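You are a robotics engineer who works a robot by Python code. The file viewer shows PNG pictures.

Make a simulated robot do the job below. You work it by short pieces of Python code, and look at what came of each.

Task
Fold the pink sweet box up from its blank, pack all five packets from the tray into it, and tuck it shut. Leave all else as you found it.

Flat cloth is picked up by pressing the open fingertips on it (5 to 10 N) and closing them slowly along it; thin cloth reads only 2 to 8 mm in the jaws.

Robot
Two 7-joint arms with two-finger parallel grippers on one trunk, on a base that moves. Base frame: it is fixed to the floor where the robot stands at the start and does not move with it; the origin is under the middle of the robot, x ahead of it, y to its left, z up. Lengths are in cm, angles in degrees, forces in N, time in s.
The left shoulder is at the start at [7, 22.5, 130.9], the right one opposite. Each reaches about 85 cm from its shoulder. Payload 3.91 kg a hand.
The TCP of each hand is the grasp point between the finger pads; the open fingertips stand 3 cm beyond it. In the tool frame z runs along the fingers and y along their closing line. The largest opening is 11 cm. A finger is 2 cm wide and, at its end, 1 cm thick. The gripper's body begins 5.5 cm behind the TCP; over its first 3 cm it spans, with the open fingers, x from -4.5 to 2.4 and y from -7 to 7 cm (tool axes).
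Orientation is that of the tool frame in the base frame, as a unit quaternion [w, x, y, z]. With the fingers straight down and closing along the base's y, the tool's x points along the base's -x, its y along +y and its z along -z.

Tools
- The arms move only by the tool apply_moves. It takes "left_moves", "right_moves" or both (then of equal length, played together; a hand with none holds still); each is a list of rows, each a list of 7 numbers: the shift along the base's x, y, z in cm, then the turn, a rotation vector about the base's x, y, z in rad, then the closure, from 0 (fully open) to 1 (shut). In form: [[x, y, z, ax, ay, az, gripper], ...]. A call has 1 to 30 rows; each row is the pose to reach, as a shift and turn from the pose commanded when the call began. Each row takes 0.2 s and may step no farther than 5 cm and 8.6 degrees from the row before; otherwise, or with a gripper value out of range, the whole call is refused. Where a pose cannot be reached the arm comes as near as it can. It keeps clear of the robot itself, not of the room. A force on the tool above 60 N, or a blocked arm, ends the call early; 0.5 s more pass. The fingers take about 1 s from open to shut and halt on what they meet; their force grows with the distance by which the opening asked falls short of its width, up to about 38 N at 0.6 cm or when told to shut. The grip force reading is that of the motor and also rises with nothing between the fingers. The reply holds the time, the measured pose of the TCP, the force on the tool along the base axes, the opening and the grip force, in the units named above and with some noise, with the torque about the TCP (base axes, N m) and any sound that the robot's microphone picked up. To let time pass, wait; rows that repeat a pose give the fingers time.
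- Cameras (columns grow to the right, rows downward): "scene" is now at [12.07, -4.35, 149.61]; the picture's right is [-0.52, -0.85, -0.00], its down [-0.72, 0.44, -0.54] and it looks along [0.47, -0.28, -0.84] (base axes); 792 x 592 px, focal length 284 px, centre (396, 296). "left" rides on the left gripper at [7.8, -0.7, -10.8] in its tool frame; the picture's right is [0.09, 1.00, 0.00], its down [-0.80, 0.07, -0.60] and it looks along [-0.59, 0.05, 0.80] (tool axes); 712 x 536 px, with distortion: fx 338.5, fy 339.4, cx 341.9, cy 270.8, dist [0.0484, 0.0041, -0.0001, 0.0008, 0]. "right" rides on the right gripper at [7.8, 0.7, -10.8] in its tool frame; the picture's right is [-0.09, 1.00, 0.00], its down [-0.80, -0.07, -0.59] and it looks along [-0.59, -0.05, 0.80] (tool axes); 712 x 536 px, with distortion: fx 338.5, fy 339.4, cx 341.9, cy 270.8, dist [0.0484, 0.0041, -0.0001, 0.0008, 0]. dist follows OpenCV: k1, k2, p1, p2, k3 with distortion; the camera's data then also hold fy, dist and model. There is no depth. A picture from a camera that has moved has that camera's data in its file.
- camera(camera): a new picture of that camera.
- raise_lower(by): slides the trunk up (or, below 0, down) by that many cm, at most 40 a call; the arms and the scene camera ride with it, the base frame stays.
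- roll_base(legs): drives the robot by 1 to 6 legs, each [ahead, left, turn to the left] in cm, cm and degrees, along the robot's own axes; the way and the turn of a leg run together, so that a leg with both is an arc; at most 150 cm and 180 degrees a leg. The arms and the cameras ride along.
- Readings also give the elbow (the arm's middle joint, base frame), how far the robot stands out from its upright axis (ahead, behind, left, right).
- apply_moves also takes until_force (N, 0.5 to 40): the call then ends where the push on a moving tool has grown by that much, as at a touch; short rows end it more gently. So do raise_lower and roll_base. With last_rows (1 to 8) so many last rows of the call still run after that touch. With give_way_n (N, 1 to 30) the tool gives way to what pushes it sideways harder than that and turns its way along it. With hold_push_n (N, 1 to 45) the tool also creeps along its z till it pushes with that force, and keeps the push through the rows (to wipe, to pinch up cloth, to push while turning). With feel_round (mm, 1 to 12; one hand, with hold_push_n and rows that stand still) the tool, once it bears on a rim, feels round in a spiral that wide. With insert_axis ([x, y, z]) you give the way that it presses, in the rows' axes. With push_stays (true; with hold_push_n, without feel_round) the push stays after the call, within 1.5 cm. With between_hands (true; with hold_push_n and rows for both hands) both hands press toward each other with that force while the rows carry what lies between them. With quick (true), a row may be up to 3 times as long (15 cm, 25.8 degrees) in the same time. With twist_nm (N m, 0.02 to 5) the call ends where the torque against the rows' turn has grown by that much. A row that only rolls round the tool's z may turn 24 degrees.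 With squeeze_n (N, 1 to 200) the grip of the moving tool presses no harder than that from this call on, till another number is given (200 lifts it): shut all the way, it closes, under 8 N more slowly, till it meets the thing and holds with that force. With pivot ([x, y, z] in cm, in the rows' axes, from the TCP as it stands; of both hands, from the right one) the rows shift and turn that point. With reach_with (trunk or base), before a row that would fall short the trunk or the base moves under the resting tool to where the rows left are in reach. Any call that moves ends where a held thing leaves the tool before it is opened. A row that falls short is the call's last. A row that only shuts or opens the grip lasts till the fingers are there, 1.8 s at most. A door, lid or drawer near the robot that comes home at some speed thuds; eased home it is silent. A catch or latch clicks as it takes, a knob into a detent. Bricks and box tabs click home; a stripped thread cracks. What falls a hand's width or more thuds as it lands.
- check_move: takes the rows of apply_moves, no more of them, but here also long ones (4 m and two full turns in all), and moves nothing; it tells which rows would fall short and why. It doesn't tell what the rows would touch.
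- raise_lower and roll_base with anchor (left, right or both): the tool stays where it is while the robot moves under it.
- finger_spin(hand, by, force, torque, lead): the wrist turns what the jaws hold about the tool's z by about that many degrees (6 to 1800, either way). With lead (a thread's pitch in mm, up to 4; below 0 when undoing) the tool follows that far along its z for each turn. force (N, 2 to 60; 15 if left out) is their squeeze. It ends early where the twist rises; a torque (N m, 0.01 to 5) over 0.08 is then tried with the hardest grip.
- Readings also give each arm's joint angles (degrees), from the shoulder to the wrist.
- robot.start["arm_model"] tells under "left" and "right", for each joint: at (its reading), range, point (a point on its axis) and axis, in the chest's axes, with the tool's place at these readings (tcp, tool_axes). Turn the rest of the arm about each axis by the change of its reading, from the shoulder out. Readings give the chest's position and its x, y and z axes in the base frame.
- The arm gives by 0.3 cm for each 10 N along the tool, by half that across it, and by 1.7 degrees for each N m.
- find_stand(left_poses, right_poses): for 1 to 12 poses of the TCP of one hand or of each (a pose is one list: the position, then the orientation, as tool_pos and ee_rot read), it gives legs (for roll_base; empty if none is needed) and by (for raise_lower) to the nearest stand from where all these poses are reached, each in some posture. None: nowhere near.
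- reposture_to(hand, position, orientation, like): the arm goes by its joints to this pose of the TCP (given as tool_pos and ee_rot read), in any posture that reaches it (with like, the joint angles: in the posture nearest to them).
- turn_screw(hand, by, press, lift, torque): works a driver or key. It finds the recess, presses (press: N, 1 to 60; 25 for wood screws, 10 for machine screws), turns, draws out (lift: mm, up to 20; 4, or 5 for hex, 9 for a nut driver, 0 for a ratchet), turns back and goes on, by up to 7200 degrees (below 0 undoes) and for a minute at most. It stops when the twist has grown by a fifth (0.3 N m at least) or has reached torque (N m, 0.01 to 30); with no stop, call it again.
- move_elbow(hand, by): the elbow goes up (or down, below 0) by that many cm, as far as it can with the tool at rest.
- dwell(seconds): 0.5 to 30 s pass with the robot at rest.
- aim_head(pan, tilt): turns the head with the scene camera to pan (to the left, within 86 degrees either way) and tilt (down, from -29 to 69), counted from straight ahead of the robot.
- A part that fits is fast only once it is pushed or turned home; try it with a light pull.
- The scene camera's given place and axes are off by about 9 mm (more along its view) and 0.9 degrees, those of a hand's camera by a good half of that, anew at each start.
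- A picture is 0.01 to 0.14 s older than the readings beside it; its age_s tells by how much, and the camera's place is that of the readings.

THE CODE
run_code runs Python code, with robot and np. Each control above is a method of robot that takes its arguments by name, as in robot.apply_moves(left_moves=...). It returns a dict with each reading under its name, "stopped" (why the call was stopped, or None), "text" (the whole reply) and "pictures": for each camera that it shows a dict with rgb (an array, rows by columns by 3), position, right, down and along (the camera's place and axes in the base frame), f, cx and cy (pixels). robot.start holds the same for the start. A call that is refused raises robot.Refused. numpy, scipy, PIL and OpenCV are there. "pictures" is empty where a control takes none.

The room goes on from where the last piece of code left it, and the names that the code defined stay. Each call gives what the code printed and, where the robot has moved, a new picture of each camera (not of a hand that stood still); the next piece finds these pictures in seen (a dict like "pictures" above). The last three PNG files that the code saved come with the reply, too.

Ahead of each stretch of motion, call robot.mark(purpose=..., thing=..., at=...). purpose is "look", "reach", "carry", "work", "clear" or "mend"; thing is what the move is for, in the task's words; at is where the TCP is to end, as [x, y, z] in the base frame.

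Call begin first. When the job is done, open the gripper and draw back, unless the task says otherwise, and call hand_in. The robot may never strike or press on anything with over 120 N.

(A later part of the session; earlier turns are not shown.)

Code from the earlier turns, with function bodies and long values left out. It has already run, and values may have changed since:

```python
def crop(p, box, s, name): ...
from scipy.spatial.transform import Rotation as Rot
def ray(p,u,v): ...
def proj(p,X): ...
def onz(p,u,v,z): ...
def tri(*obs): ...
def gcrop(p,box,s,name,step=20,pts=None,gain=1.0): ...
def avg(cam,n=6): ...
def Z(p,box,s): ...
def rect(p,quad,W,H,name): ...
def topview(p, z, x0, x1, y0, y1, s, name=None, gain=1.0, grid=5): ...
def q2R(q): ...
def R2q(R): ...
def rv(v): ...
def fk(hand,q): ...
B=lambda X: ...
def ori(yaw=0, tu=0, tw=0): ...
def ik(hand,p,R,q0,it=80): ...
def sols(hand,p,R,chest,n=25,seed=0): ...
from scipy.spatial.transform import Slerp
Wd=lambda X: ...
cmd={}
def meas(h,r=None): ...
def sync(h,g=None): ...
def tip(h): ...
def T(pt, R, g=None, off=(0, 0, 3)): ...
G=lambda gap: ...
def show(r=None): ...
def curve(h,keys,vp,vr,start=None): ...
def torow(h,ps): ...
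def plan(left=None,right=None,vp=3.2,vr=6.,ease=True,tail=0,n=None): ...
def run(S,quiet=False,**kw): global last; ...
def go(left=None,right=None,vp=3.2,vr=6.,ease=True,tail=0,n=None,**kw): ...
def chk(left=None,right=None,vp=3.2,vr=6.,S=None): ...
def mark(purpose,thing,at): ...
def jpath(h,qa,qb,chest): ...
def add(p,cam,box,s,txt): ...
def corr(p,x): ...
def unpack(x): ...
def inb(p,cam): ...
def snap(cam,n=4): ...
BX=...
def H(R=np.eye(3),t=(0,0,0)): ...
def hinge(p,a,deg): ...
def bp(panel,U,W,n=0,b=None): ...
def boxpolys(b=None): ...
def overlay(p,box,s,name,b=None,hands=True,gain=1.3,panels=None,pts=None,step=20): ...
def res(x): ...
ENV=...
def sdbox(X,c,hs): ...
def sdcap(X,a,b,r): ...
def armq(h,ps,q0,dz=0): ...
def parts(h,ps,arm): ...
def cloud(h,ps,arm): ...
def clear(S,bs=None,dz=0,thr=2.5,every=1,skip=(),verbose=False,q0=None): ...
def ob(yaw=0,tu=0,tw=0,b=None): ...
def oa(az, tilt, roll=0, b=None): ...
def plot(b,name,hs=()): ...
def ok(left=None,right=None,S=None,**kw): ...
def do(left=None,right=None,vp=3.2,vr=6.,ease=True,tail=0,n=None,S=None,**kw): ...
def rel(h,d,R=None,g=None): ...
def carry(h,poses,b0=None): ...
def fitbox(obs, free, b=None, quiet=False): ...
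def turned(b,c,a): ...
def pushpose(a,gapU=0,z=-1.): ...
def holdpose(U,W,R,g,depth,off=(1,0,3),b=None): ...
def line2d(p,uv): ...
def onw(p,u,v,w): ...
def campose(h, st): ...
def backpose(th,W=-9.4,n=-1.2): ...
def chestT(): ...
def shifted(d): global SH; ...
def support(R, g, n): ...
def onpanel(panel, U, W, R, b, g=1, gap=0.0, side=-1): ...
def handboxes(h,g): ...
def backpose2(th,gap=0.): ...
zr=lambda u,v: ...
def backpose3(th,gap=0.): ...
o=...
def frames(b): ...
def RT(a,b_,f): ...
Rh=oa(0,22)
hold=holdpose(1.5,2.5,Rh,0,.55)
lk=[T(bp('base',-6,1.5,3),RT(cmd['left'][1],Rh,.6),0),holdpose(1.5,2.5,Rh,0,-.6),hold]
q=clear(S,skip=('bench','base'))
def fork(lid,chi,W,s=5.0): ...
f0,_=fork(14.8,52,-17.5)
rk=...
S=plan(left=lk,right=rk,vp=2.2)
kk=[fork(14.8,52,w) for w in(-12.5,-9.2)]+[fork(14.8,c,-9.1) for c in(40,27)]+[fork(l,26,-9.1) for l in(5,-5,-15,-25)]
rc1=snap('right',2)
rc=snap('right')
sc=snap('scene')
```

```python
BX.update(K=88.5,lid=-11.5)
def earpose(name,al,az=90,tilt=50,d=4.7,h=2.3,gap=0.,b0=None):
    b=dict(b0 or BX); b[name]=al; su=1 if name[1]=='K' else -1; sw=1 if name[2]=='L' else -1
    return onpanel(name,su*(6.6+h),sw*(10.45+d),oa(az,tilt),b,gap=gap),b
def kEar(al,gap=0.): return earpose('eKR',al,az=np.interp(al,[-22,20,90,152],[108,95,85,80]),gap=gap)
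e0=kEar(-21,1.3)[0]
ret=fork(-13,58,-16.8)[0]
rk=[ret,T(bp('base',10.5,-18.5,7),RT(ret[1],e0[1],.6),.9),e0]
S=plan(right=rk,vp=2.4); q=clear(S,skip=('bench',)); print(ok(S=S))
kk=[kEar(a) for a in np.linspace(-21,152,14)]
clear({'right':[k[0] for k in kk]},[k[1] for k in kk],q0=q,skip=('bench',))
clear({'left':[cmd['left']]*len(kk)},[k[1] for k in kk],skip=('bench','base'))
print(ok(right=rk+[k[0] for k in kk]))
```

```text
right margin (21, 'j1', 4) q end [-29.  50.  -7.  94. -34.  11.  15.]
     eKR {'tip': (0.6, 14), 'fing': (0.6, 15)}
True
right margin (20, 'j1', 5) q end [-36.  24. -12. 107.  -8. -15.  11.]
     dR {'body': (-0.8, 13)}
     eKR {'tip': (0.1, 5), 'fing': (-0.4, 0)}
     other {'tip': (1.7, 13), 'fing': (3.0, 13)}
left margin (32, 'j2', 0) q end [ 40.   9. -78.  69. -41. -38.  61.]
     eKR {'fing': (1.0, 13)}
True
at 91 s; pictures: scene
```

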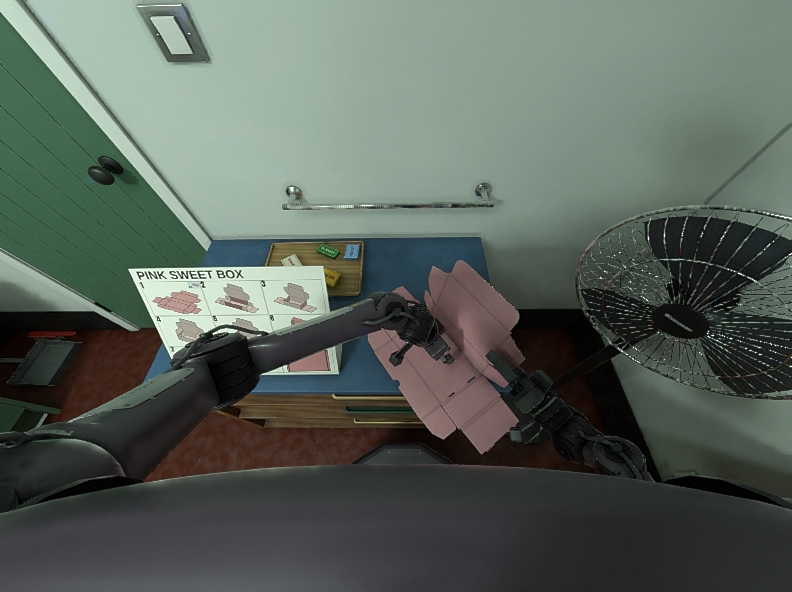

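```python
def kEar(al,gap=0.): return earpose('eKR',al,az=np.interp(al,[-22,20,90,152],[110,95,76,58]),tilt=np.interp(al,[-22,90,152],[50,50,52]),gap=gap)
kk=[kEar(a) for a in np.linspace(-15,152,14)]
clear({'right':[k[0] for k in kk]},[k[1] for k in kk],q0=q,skip=('bench',))
e0=kEar(-21,1.3)[0]; rk[-1]=e0
mark('reach','rear right ear of the pink box',e0[0])
do(right=rk,vp=2.4)
mark('work','rear right ear of the pink box, folding in',kk[-1][0][0])
do(right=[k[0] for k in kk],vp=1.4,vr=5,tail=3)
rc1=snap('right',2); overlay(rc1,(0,0,712,400),2,'b.png',b=kk[-1][1],hands=False)
mark('clear','rear right ear of the pink box',kEar(75,.5)[0][0])
do(right=[kEar(a)[0] for a in(135,115,95)]+[kEar(72,.6)[0]],vp=1.6,vr=5,tail=1)
BX['eKR']=90
rc=snap('right'); overlay(rc,(0,0,712,400),2,'c.png',hands=False)
```

```text
right margin (19, 'j1', 6) q end [-39.   8. -16. 106.  14. -14.   2.]
     dR {'body': (1.6, 13)}
     eKR {'tip': (0.1, 5), 'fing': (-0.3, 0)}
     iR {'cam': (2.2, 13)}
     other {'tip': (1.6, 13), 'fing': (2.4, 13), 'body': (3.9, 13)}
t 94.3 stopped: None
  left tip [ 57.72 -21.82  74.6 ] z [ 0.21 -0.31 -0.93] F [-1.31  1.71 10.5 ] M [ 0.05  0.01 -0.11] gap 10.98 0.1 q [ 40  11 -78  71 -41 -38  62] elb [ 40.  14. 108.]
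  right tip [ 48.88 -37.71  76.7 ] z [ 0.45  0.62 -0.64] F [ 0.14  0.25 -0.3 ] M [ 0.03 -0.    0.04] gap 0.03 26.1 q [-29  50  -7  94 -35  11  14] elb [ 12. -58. 113.]
  > right joints allow a turn about the tool's z of: [180.0, -210.0]
  > stops so far: 1
t 98.8 stopped: None
  left tip [ 57.73 -21.83  74.6 ] z [ 0.22 -0.31 -0.93] F [-2.46  1.39  9.6 ] M [ 0.07 -0.01 -0.08] gap 10.98 0.1 q [ 40  10 -78  71 -41 -38  62] elb [ 39.  14. 108.]
  right tip [ 50.65 -28.02  76.88] z [ 0.79  0.04 -0.62] F [-0.72  0.73  1.  ] M [ 0.02 -0.03  0.  ] gap 0.03 25.8 q [-40   7 -16 107  15 -14   1] elb [  3. -37. 106.]
  > right joints allow a turn about the tool's z of: [60.0, -210.0]
  > stops so far: 1
t 100.5 stopped: None
  left tip [ 57.73 -21.83  74.6 ] z [ 0.22 -0.31 -0.93] F [-2.19  2.3  10.8 ] M [ 0.05  0.04 -0.1 ] gap 10.98 0.1 q [ 40  10 -78  71 -41 -38  62] elb [ 39.  14. 108.]
  right tip [ 44.92 -31.15  76.77] z [ 0.69  0.33 -0.64] F [-1.24 -0.76  0.7 ] M [ 0.02 -0.01  0.01] gap 0.03 25.4 q [-48  28  -7 111  -8  -7  11] elb [  2. -48. 111.]
  > right joints allow a turn about the tool's z of: [160.0, -210.0]
  > stops so far: 1
at 101 s; pictures: scene, right, b.png, c.png
```

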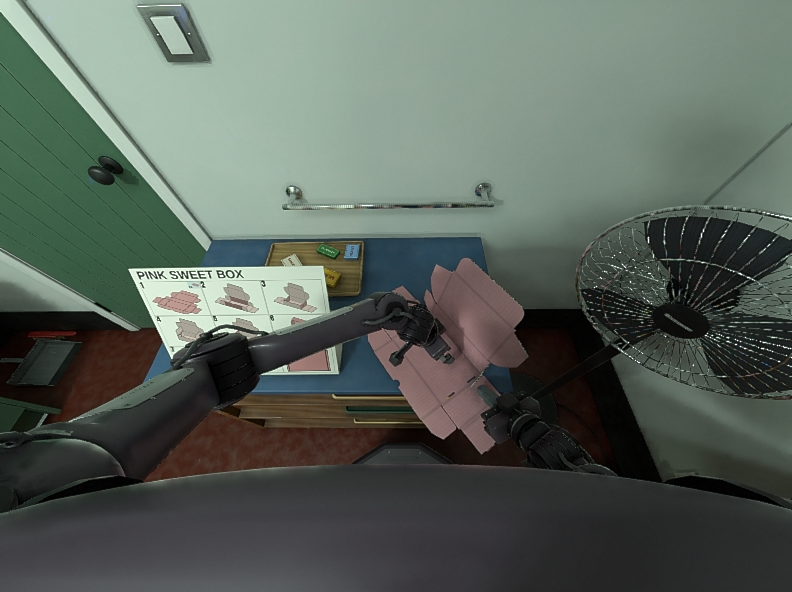

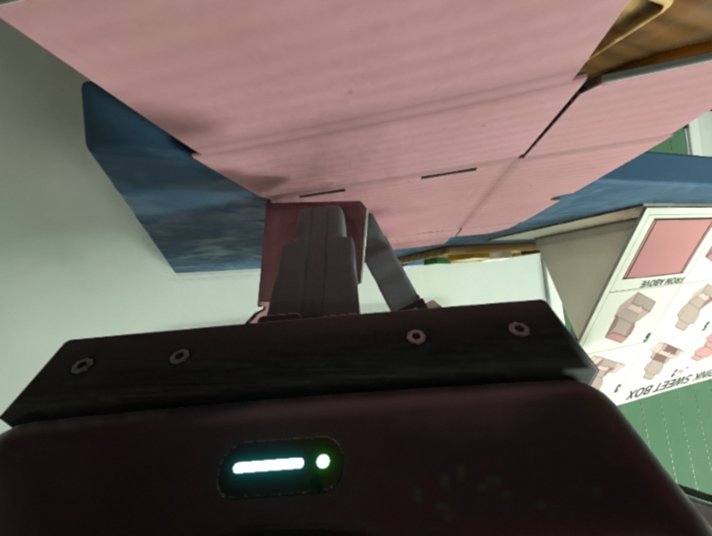

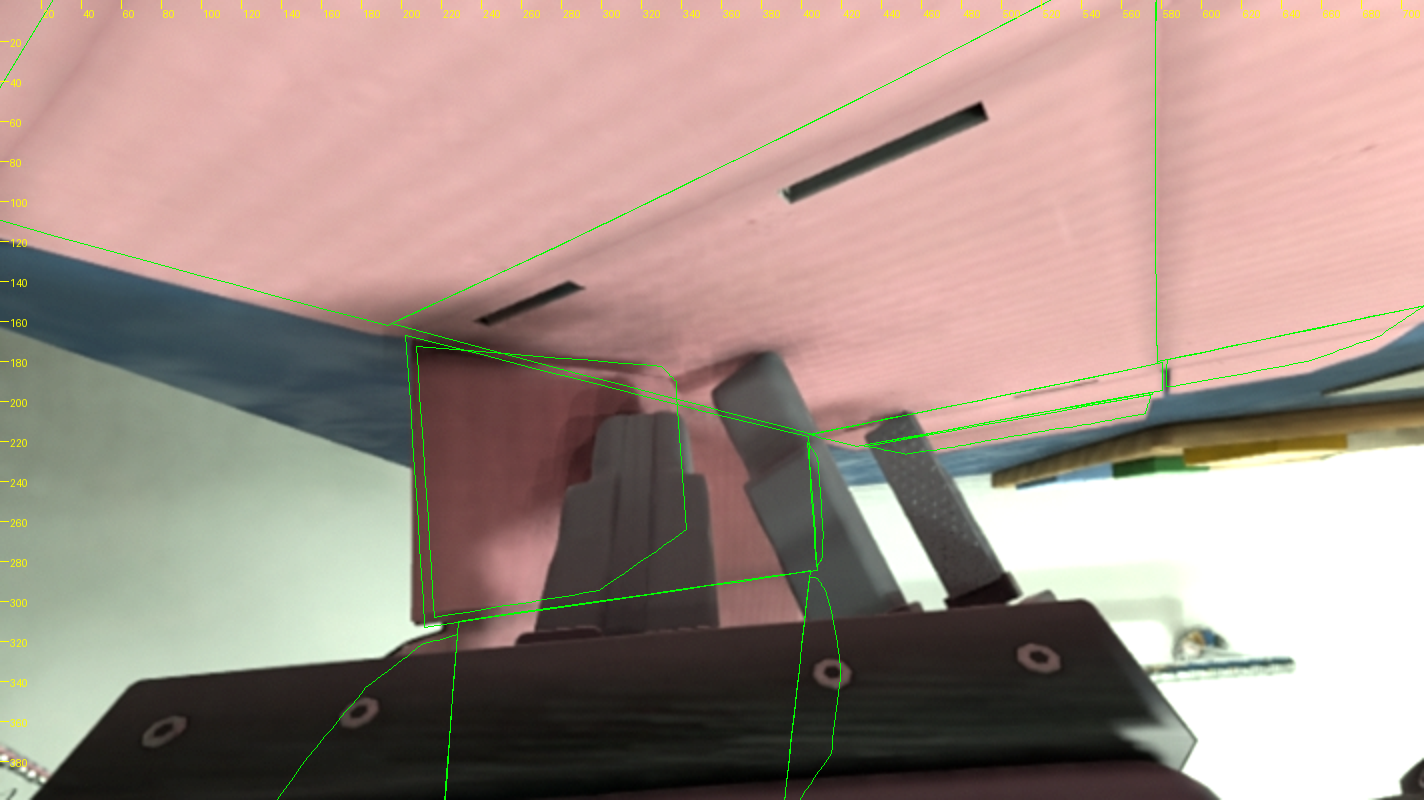

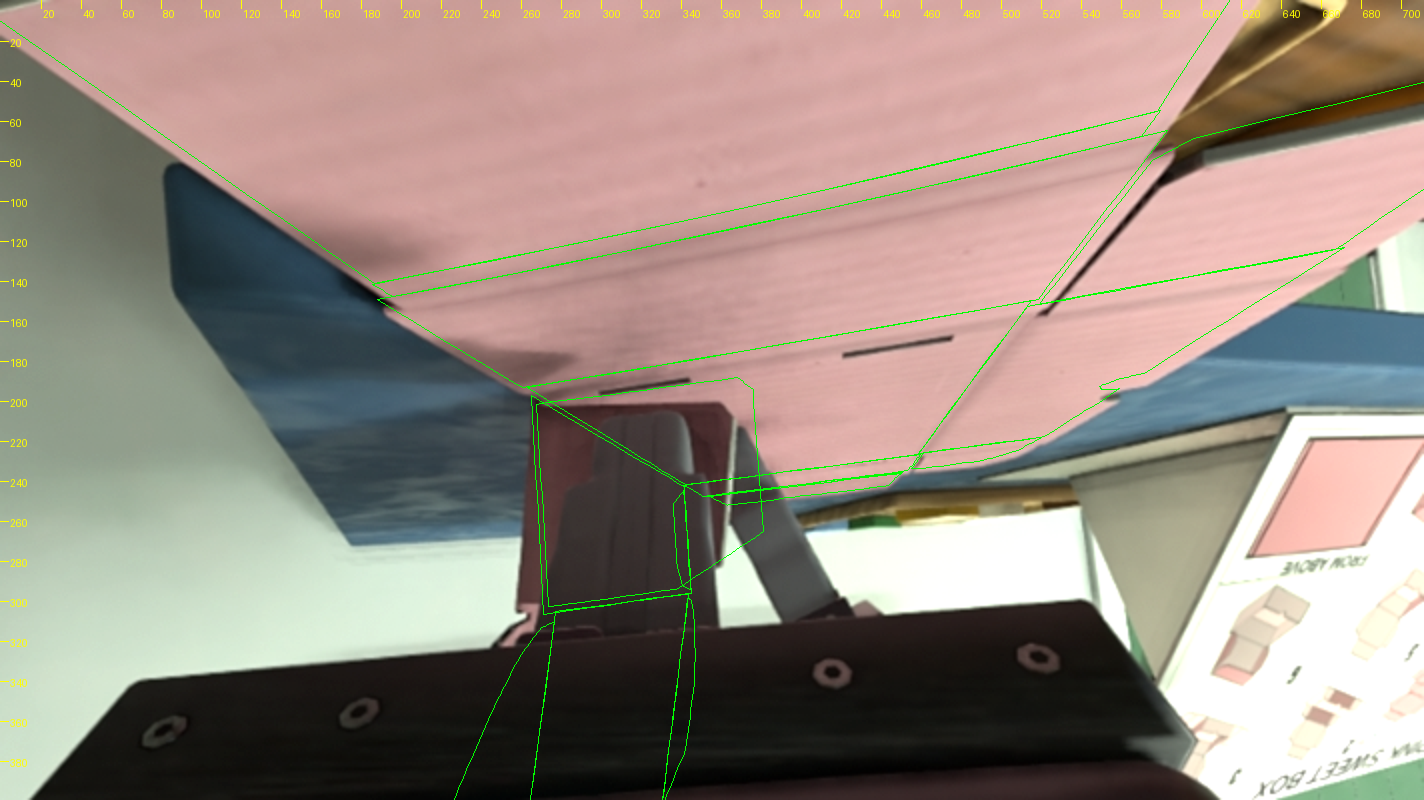

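```python
sc=snap('scene'); r=Z(rc,(0,0),2)
o=[(*r(1200,385)[:1],0,0,'base',0,0)][:0]+[(*r(600,393),'base',4.85,-10.2),(*r(689,380),'base',2.15,-10.2),(*r(843,356),'base',-2.15,-10.2),(*r(953,338),'base',-4.85,-10.2),(*r(1040,315),'base',-6.85,-10.55),(*r(385,312),'oR',6.79,-17.2),(*r(1174,155),'oR',-6.79,-17.2),
(*r(722,403),'eKR',6.92,-16.4),(*r(734,418),'eKR',7.3,-16.8),(*r(722,565),'eKR',11.18,-16.8),(*r(517,612),'K',12.9,-10.55),(*r(530,404),'K',6.92,-10.55)]
b=fitbox(o,['u','w','z','yaw','K','eKR'],dict(BX,K=83))
BX.update(K=b['K'],eKR=b['eKR']); overlay(sc,(330,230,600,470),4.5,'a.png',hands=False)
def frontpose(th,az,tilt,W=-8.6,r=5.2,gap=0.):
    b=dict(BX,F=th); return onpanel('F',-6.6-r,W,oa(az,tilt),b,gap=gap),b
for az,tilt in((90,85),(90,70),(70,65),(50,55),(110,80)):
    k=frontpose(0,az,tilt,gap=1)[0]; print(az,tilt,(k[0]-19*k[1][:,2]).round(), robot.check_move(right_moves=[torow('right',k)])['text'])
```

```text
{'u': 54.44, 'w': -21.31, 'z': 74.46, 'yaw': -55.91, 'K': 79.79, 'eKR': 73.42} res [-0.9 -0.  -0.2 -0.6  0.2 -1.  -1.8 -0.8 -1.1  1.1  0.6 -0.1  0.1 -1.  -0.4 -0.1  0.3 -0.3  0.2  4.2  0.4  2.1  2.7  3.3]
90 85 [ 23. -29.  74.] every row is in reach
90 70 [ 24. -28.  79.] every row is in reach
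70 65 [ 21. -22.  81.] every row is in reach
50 55 [ 23. -15.  84.] every row is in reach
110 80 [ 28. -34.  76.] every row is in reach
at 101 s; pictures: scene, a.png
```

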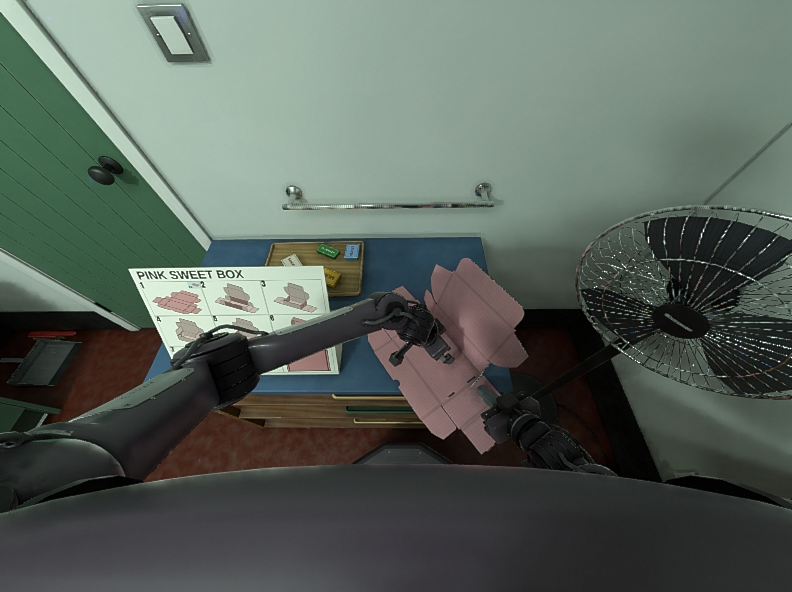

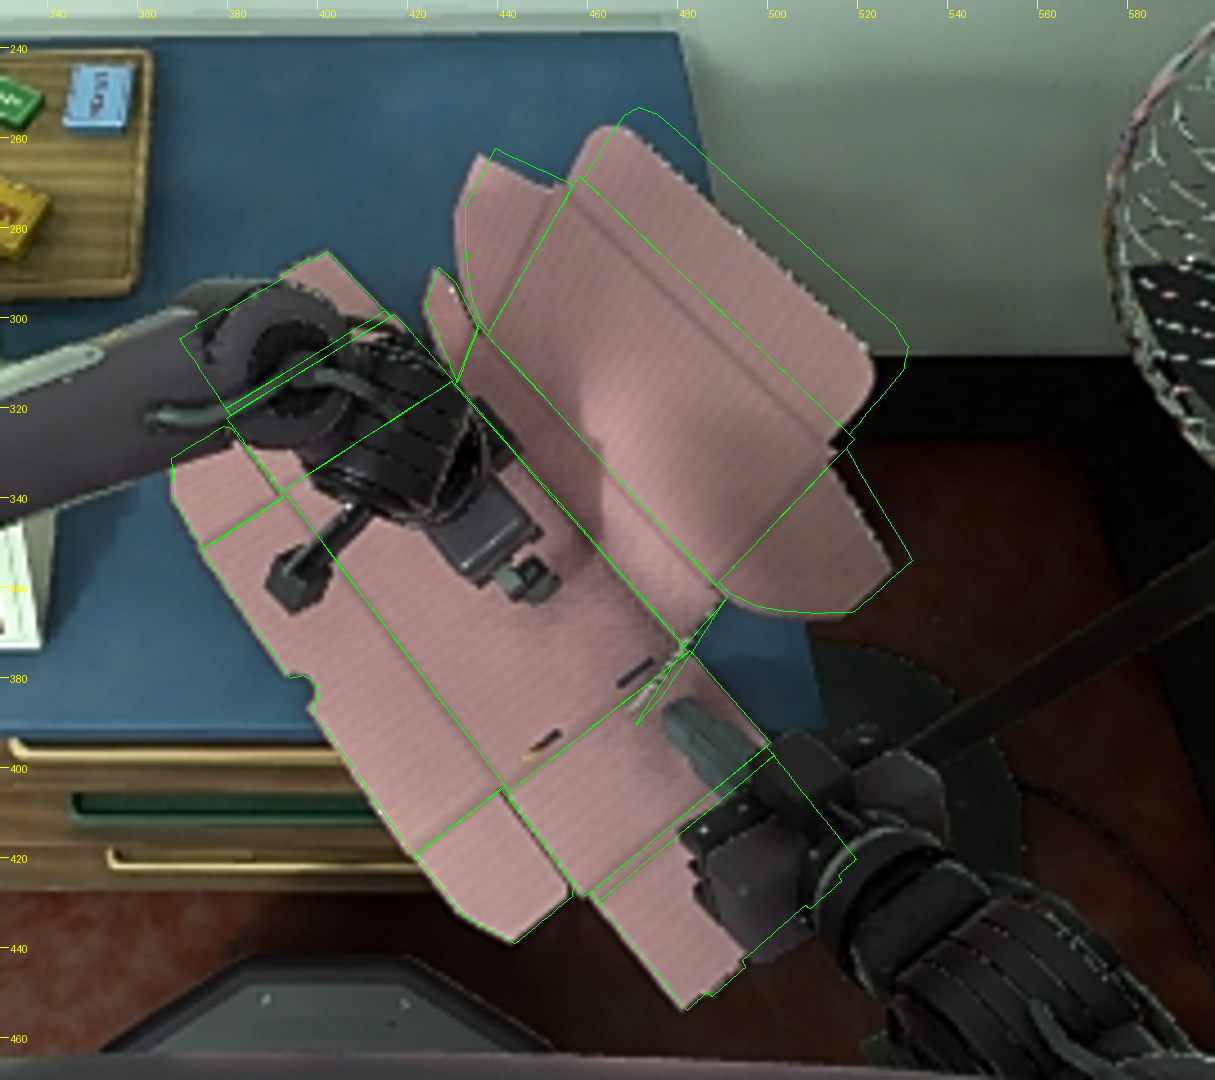

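```python
BX.update(K=84,eKR=83)
def fW(th,gap=0.):
    I=lambda v:np.interp(th,[0,45,90,146],v)
    return frontpose(th,I([55,55,58,60]),I([66,62,56,52]),W=I([-6.6,-6.8,-7,-7.2]),r=I([4.9,5.1,5.2,5.2]),gap=gap)
f0=fW(0,1.3)[0]; fa=(f0[0]+rv([0,0,np.radians(BX['yaw'])])@[-3.8,-2.2,.3],f0[1],1)
rk=[T(bp('base',-4,-14,4.2),RT(cmd['right'][1],f0[1],.25),1),T(bp('base',-13.5,-12,3.2),RT(cmd['right'][1],f0[1],.7),1),fa,f0]
hold=holdpose(1.5,2.5,Rh,0,1.05)
S=plan(right=rk,vp=2.6); q=clear(S); print(ok(S=S))
kk=[fW(t) for t in np.linspace(0,146,15)]
clear({'right':[k[0] for k in kk],'left':[hold]*15},[k[1] for k in kk],q0=q,skip=('base',))
print(ok(right=rk+[k[0] for k in kk]))
```

```text
right margin (8, 'j1', 5) q end [-40. -11. -23.  77.  21.  28.  -6.]
     F {'fing': (-0.0, 12)}
     eFR {'body': (-0.1, 12), 'fing': (-0.0, 12), 'carr': (1.4, 12)}
CHECK 13 right hand would fall short: row 9, 10, 11, 12, 13 (row 9: the arm would meet the robot's body; short by 3.5 cm and 4.0 degrees; another posture of the arm reaches the last pose; with reach_with the robot looks for a place from which the rows are in reach)
False
right margin (12, 'j2', 0) q end [-47.  -0. -18. 110.  14. -11.  -9.]
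     F {'tip': (-0.0, 13), 'fing': (-0.6, 0)}
     eFR {'fing': (-0.2, 0), 'carr': (1.8, 0), 'body': (0.4, 0)}
     other {'tip': (2.6, 14), 'fing': (3.5, 14)}
left margin (32, 'j2', 14) q end [ 40.   9. -78.  68. -40. -37.  60.]
     F {'cam': (2.4, 6), 'body': (1.0, 12), 'carr': (1.4, 13), 'fing': (0.9, 14)}
     bench {'tip': (-0.2, 14), 'fing': (0.7, 14)}
     eFL {'body': (2.0, 12), 'carr': (1.7, 13)}
     other {'carr': (2.6, 14), 'body': (2.8, 13), 'fing': (2.8, 14)}
CHECK 17 right hand would fall short: row 8, 9, 10 (row 8: the arm would meet the robot's body; short by 2.6 cm and 3.0 degrees; another posture of the arm reaches the last pose; with reach_with the robot looks for a place from which the rows are in reach)
False
at 101 s; pictures: scene
```

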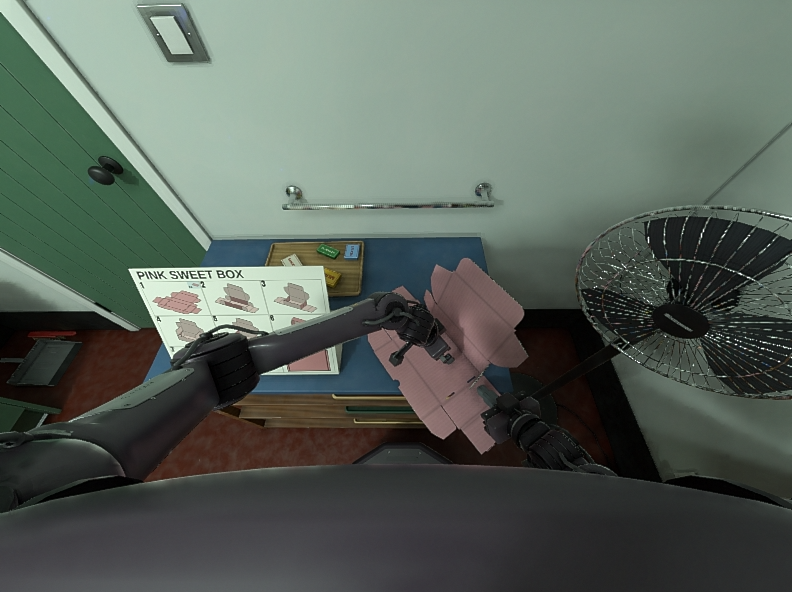

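```python
def fW(th,gap=0.):
    I=lambda v:np.interp(th,[0,45,90,146],v)
    return frontpose(th,I([45,48,55,60]),I([66,62,56,52]),W=I([-6.6,-6.8,-7,-7.2]),r=I([5.2,5.1,5.2,5.2]),gap=gap)
f0=fW(0,1.5)[0]; fa=(f0[0]+rv([0,0,np.radians(BX['yaw'])])@[-3.2,-1.5,.5],f0[1],1)
rk=[T(bp('base',-4,-14,4.2),RT(cmd['right'][1],f0[1],.25),1),T(bp('base',-13.5,-11.5,3.2),RT(cmd['right'][1],f0[1],.7),1),fa,f0]
Rh=oa(0,15); hold=holdpose(1.5,2.5,Rh,0,1.05)
kk=[fW(t) for t in np.linspace(0,146,15)]
q=shifted([-9,0,0]); print(q)
S=plan(left=[hold],right=rk,vp=2.6); q=clear(S,q0=q,skip=('base',))
clear({'right':[k[0] for k in kk],'left':[hold]*15},[k[1] for k in kk],q0=q,skip=('base',))
SH=np.zeros(3)
sh=lambda k:(k[0]+[9,0,0],k[1],k[2])
print(ok(right=[sh(cmd['right'])]+[sh(k) for k in rk]+[sh(k[0]) for k in kk]))
```

```text
{'left': array([ 47.88,  -1.77, -74.68,  42.67, -42.09, -26.13,  52.43]), 'right': array([-30.96,  27.36,  -8.82, 103.25, -14.31, -14.16,  15.9 ])}
left margin (11, 'j2', 12) q end [ 52. -12. -74.  26. -47. -26.  50.]
     bench {'tip': (-0.2, 12), 'fing': (0.8, 12)}
right margin (3, 'j2', 10) q end [-26. -19. -21.  67.  33.  24.  -2.]
     F {'fing': (0.5, 12)}
     eFR {'fing': (0.8, 12), 'body': (1.4, 12)}
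right margin (5, 'j2', 0) q end [-31.  -1. -18. 103.  15. -20.  -6.]
     F {'tip': (-0.0, 13), 'fing': (-0.5, 0)}
     eFR {'fing': (0.7, 0), 'body': (2.0, 0)}
     other {'tip': (3.1, 14)}
left margin (11, 'j2', 0) q end [ 52. -12. -74.  26. -47. -26.  50.]
     F {'body': (1.7, 12), 'carr': (2.2, 13)}
     bench {'tip': (-0.2, 14), 'fing': (0.8, 14)}
     eFL {'carr': (2.4, 13)}
     other {'body': (3.4, 13), 'fing': (3.2, 14), 'carr': (3.1, 14)}
True
at 101 s; pictures: scene
```

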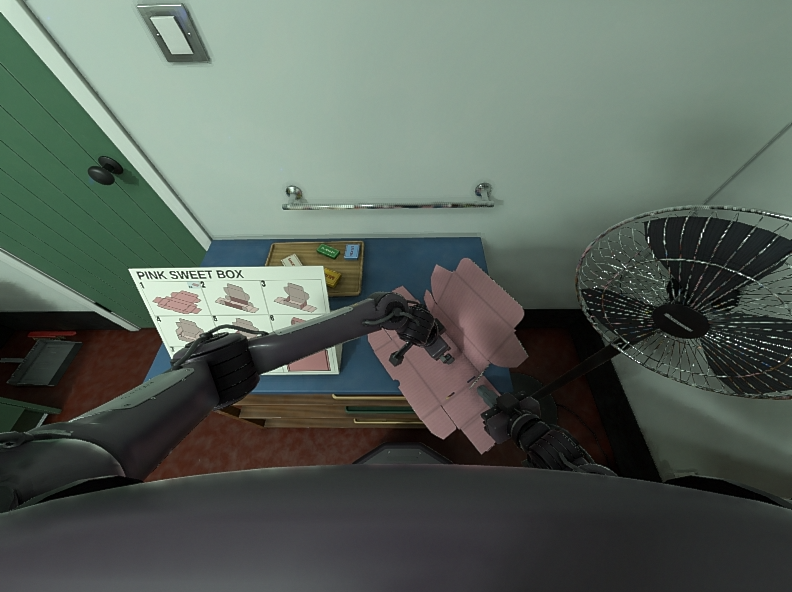

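```python
sh=lambda k:(k[0]+[7.5,0,0],k[1],k[2])
assert ok(right=[sh(cmd['right'])]+[sh(k) for k in rk]+[sh(k[0]) for k in kk])
mark('reach','front wall of the pink box',f0[0])
last=robot.roll_base(legs=[[-7.5,0,0]],anchor='both'); show(); print(B(last['chest position']))
for h in cmd: print(h,cmd[h][0],meas(h)[0])
sc=snap('scene'); lc=snap('left'); overlay(sc,(330,200,600,440),4.5,'a.png',hands=False); overlay(lc,(0,0,712,340),2,'b.png',hands=False)
```

```text
t 102.8 stopped: None
  left tip [ 57.74 -21.85  74.59] z [ 0.21 -0.31 -0.93] F [0.36 3.94 9.6 ] M [ 0.04  0.04 -0.07] gap 10.98 0.0 q [ 46   3 -76  52 -43 -29  56] elb [ 35.  10. 110.]
  right tip [ 44.9  -31.19  76.74] z [ 0.69  0.33 -0.64] F [ 0.95  0.68 -0.3 ] M [0.03 0.01 0.02] gap 0.03 25.5 q [-34  27  -9 105 -13 -13  15] elb [ -1. -48. 108.]
  > stops so far: 1
[  5.82 -12.03 130.79]
left [ 57.1  -20.95  76.91] [ 57.11 -20.93  77.38]
right [ 42.73 -32.21  78.71] [ 42.83 -32.19  78.67]
at 103 s; pictures: scene, a.png, b.png
```

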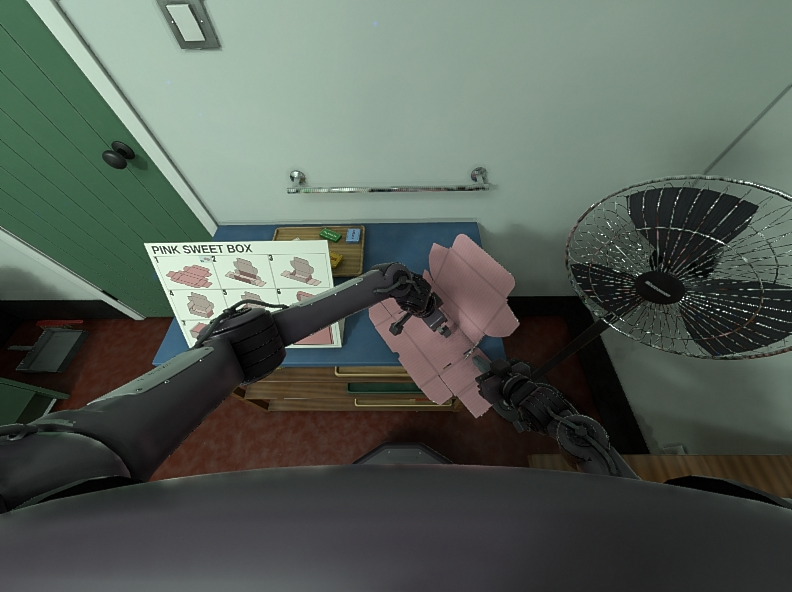

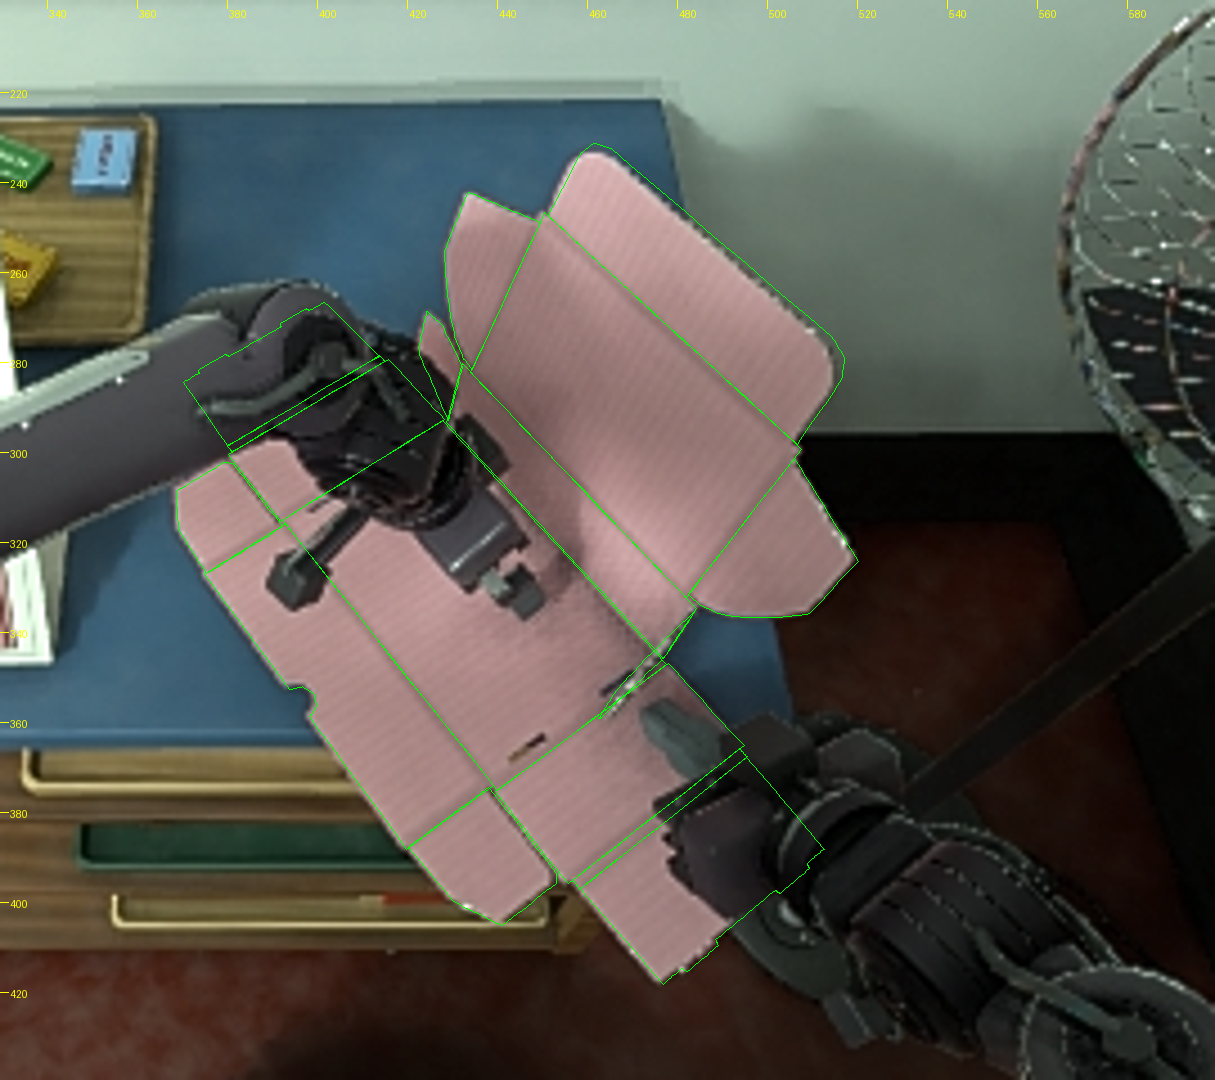

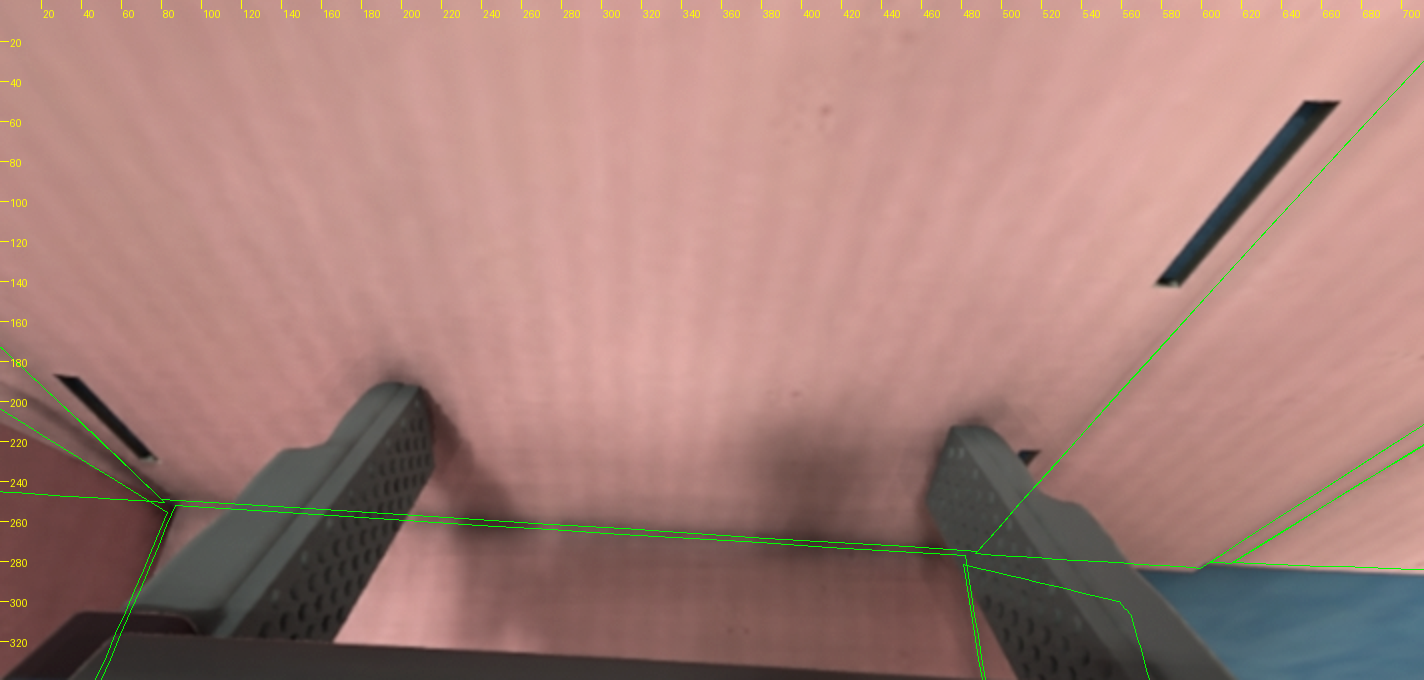

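```python
print('worktop corner',onz(sc,531,455,75.4),onz(sc,700,455,75.4))
Rh=oa(0,17); hold=holdpose(1.5,2.5,Rh,0,1.1)
S=plan(left=[hold],right=rk,vp=2.6); q=clear(S,skip=('base','bench'))
mark('reach','front wall of the pink box',f0[0])
do(S=S)
rc=snap('right'); overlay(rc,(0,0,712,400),2,'c.png',hands=False)
```

```text
worktop corner [ 23.34 -40.43  75.4 ] [ 23.24 -76.96  75.4 ]
left margin (18, 'j2', 12) q end [ 49.  -5. -75.  39. -46. -29.  55.]
right margin (3, 'j2', 10) q end [-28. -19. -21.  68.  32.  26.  -2.]
     F {'fing': (0.5, 12)}
     eFR {'fing': (0.8, 12), 'body': (1.4, 12)}
t 107.0 stopped: None
  left tip [ 57.81 -21.81  74.61] z [ 0.17 -0.24 -0.96] F [-4.65  0.68 13.  ] M [0.13 0.03 0.04] gap 10.98 0.0 q [ 49  -3 -74  44 -48 -31  57] elb [ 35.   7. 112.]
  right tip [ 42.46 -15.4   71.  ] z [ 0.9  -0.17 -0.4 ] F [ 0.55 -0.47 -0.7 ] M [0.   0.   0.02] gap 0.03 26.2 q [-14  -5 -54  58  64   5  27] elb [  7. -30. 102.]
  > left joints allow a turn about the tool's z of: [290.0, -120.0]
  > right joints allow a turn about the tool's z of: [30.0, -250.0]
  > stops so far: 1
at 107 s; pictures: scene, right, left, c.png
```

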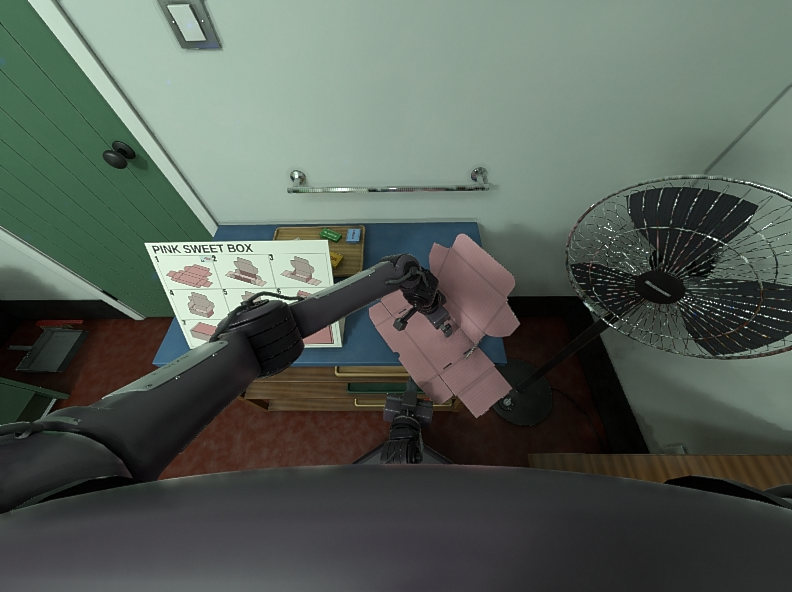

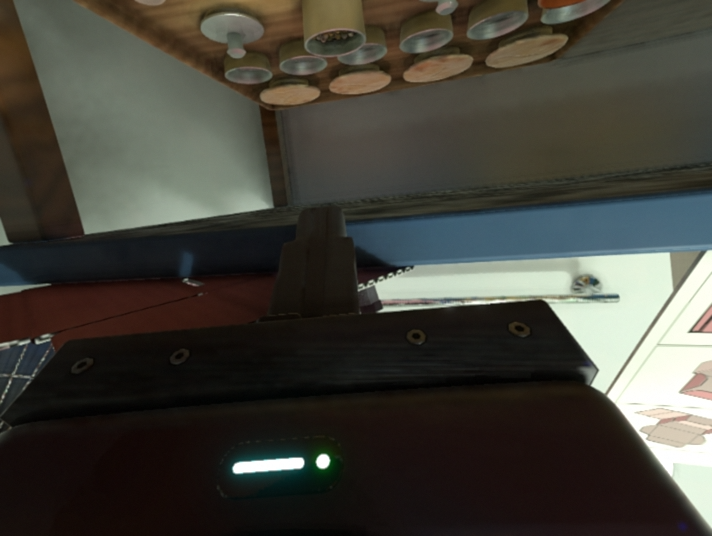

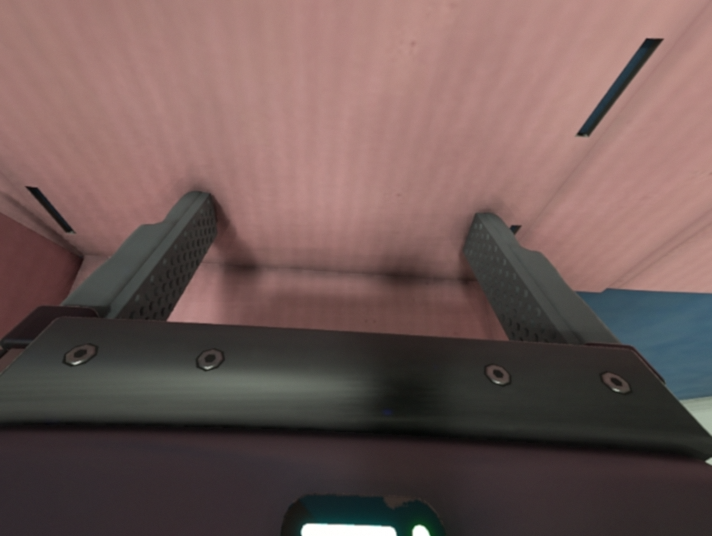

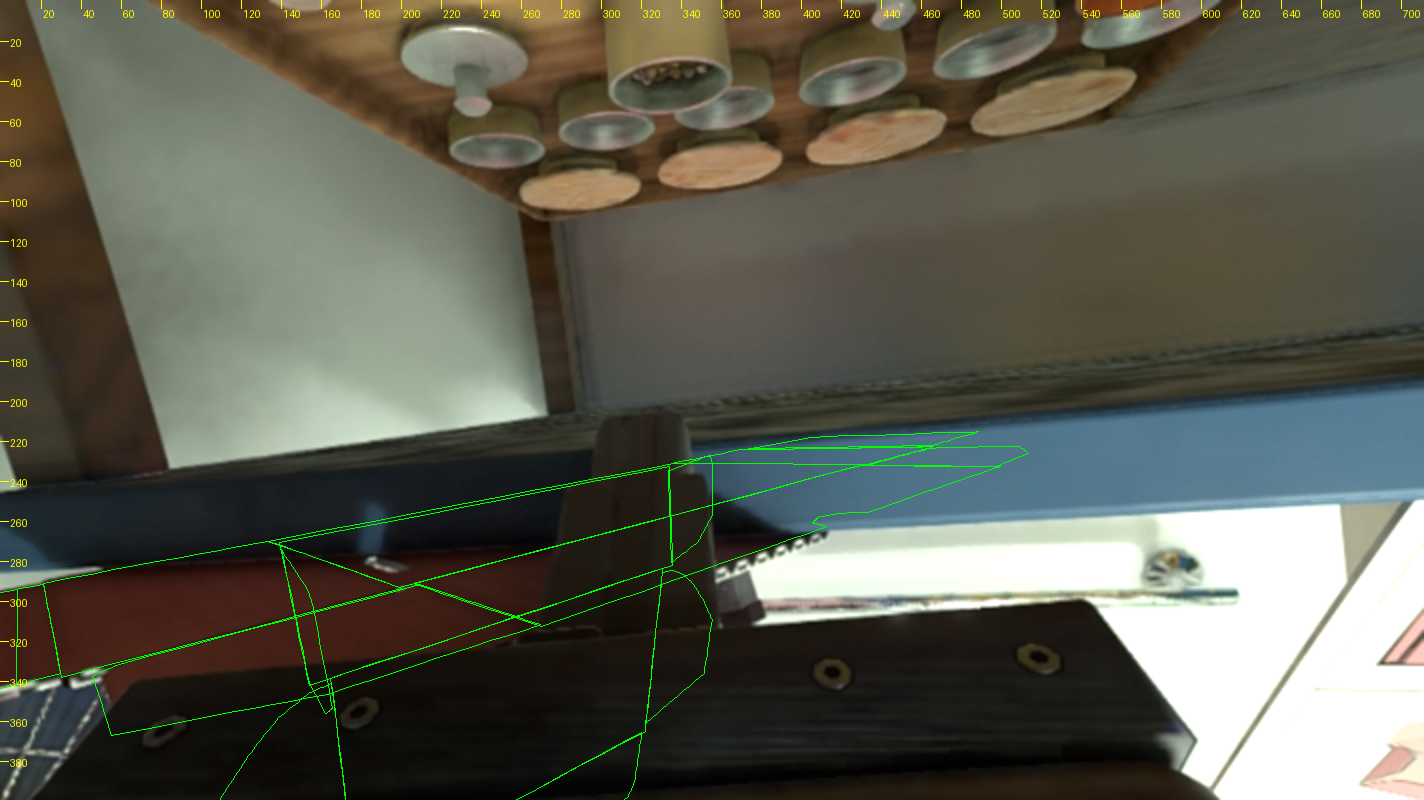

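```python
ENV['shelf']=np.array([[u,-69.5,z] for u in np.arange(-25,23.6,1.5) for z in np.arange(76,122,1.5)]+[[23.5,w,z] for w in np.arange(-100,-69,1.5) for z in np.arange(55,122,1.5)]+[[u,w,75.6] for u in np.arange(-10,24.1,1.) for w in np.arange(-69,-39.9,1.)]+[[u,w,z] for z in (71,73) for u,w in [(24,w) for w in np.arange(-68,-39.9,1.)]+[(u,-40) for u in np.arange(-10,24,1.)]])
mark('work','front wall of the pink box, folding over',kk[-1][0][0])
do(left=[rel('left',[0,0,-.45])],n=2,tail=1)
kk=[fW(t) for t in np.linspace(0,146,15)]
q=clear({'right':[k[0] for k in kk]},[k[1] for k in kk],skip=('base','F','eFR'))
do(right=[k[0] for k in kk],vp=1.1,vr=4,tail=3)
BX['F']=146
lc=snap('left',2); rc1=snap('right',2); overlay(rc1,(0,0,712,400),2,'c.png',hands=False); overlay(lc,(0,0,712,340),2,'b.png',hands=False)
```

```text
t 107.6 stopped: None
  left tip [ 57.82 -21.82  74.6 ] z [ 0.17 -0.24 -0.96] F [-6.52  3.69 22.8 ] M [0.21 0.05 0.09] gap 10.98 0.1 q [ 49  -3 -74  43 -48 -30  56] elb [ 35.   7. 112.]
  right tip [ 42.34 -15.25  71.05] z [ 0.9  -0.16 -0.4 ] F [-0.28  0.65  0.1 ] M [ 0.01  0.01 -0.04] gap 0.03 26.4 q [-14  -5 -54  58  64   5  27] elb [  7. -31. 101.]
  > left joints allow a turn about the tool's z of: [290.0, -120.0]
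  > stops so far: 1
right margin (20, 'j5', 0) q end [-16.  28. -49. 102.  37. -28.  21.]
     other {'tip': (2.7, 14), 'fing': (3.8, 14)}
t 111.9 stopped: None
  left tip [ 58.01 -22.09  74.53] z [ 0.18 -0.25 -0.95] F [-1.89 -1.04 20.5 ] M [ 0.03 -0.02  0.37] gap 10.98 0.0 q [ 48  -3 -74  43 -47 -30  56] elb [ 35.   7. 112.]
  right tip [ 46.69 -22.63  78.42] z [ 0.79  0.07 -0.61] F [-3.46  6.1   1.2 ] M [0.15 0.05 0.08] gap 0.03 26.0 q [-16  28 -49 103  38 -28  19] elb [  6. -47. 104.]
  > right joints allow a turn about the tool's z of: [150.0, -250.0]
  > stops so far: 1
at 112 s; pictures: scene, right, c.png, b.png
```

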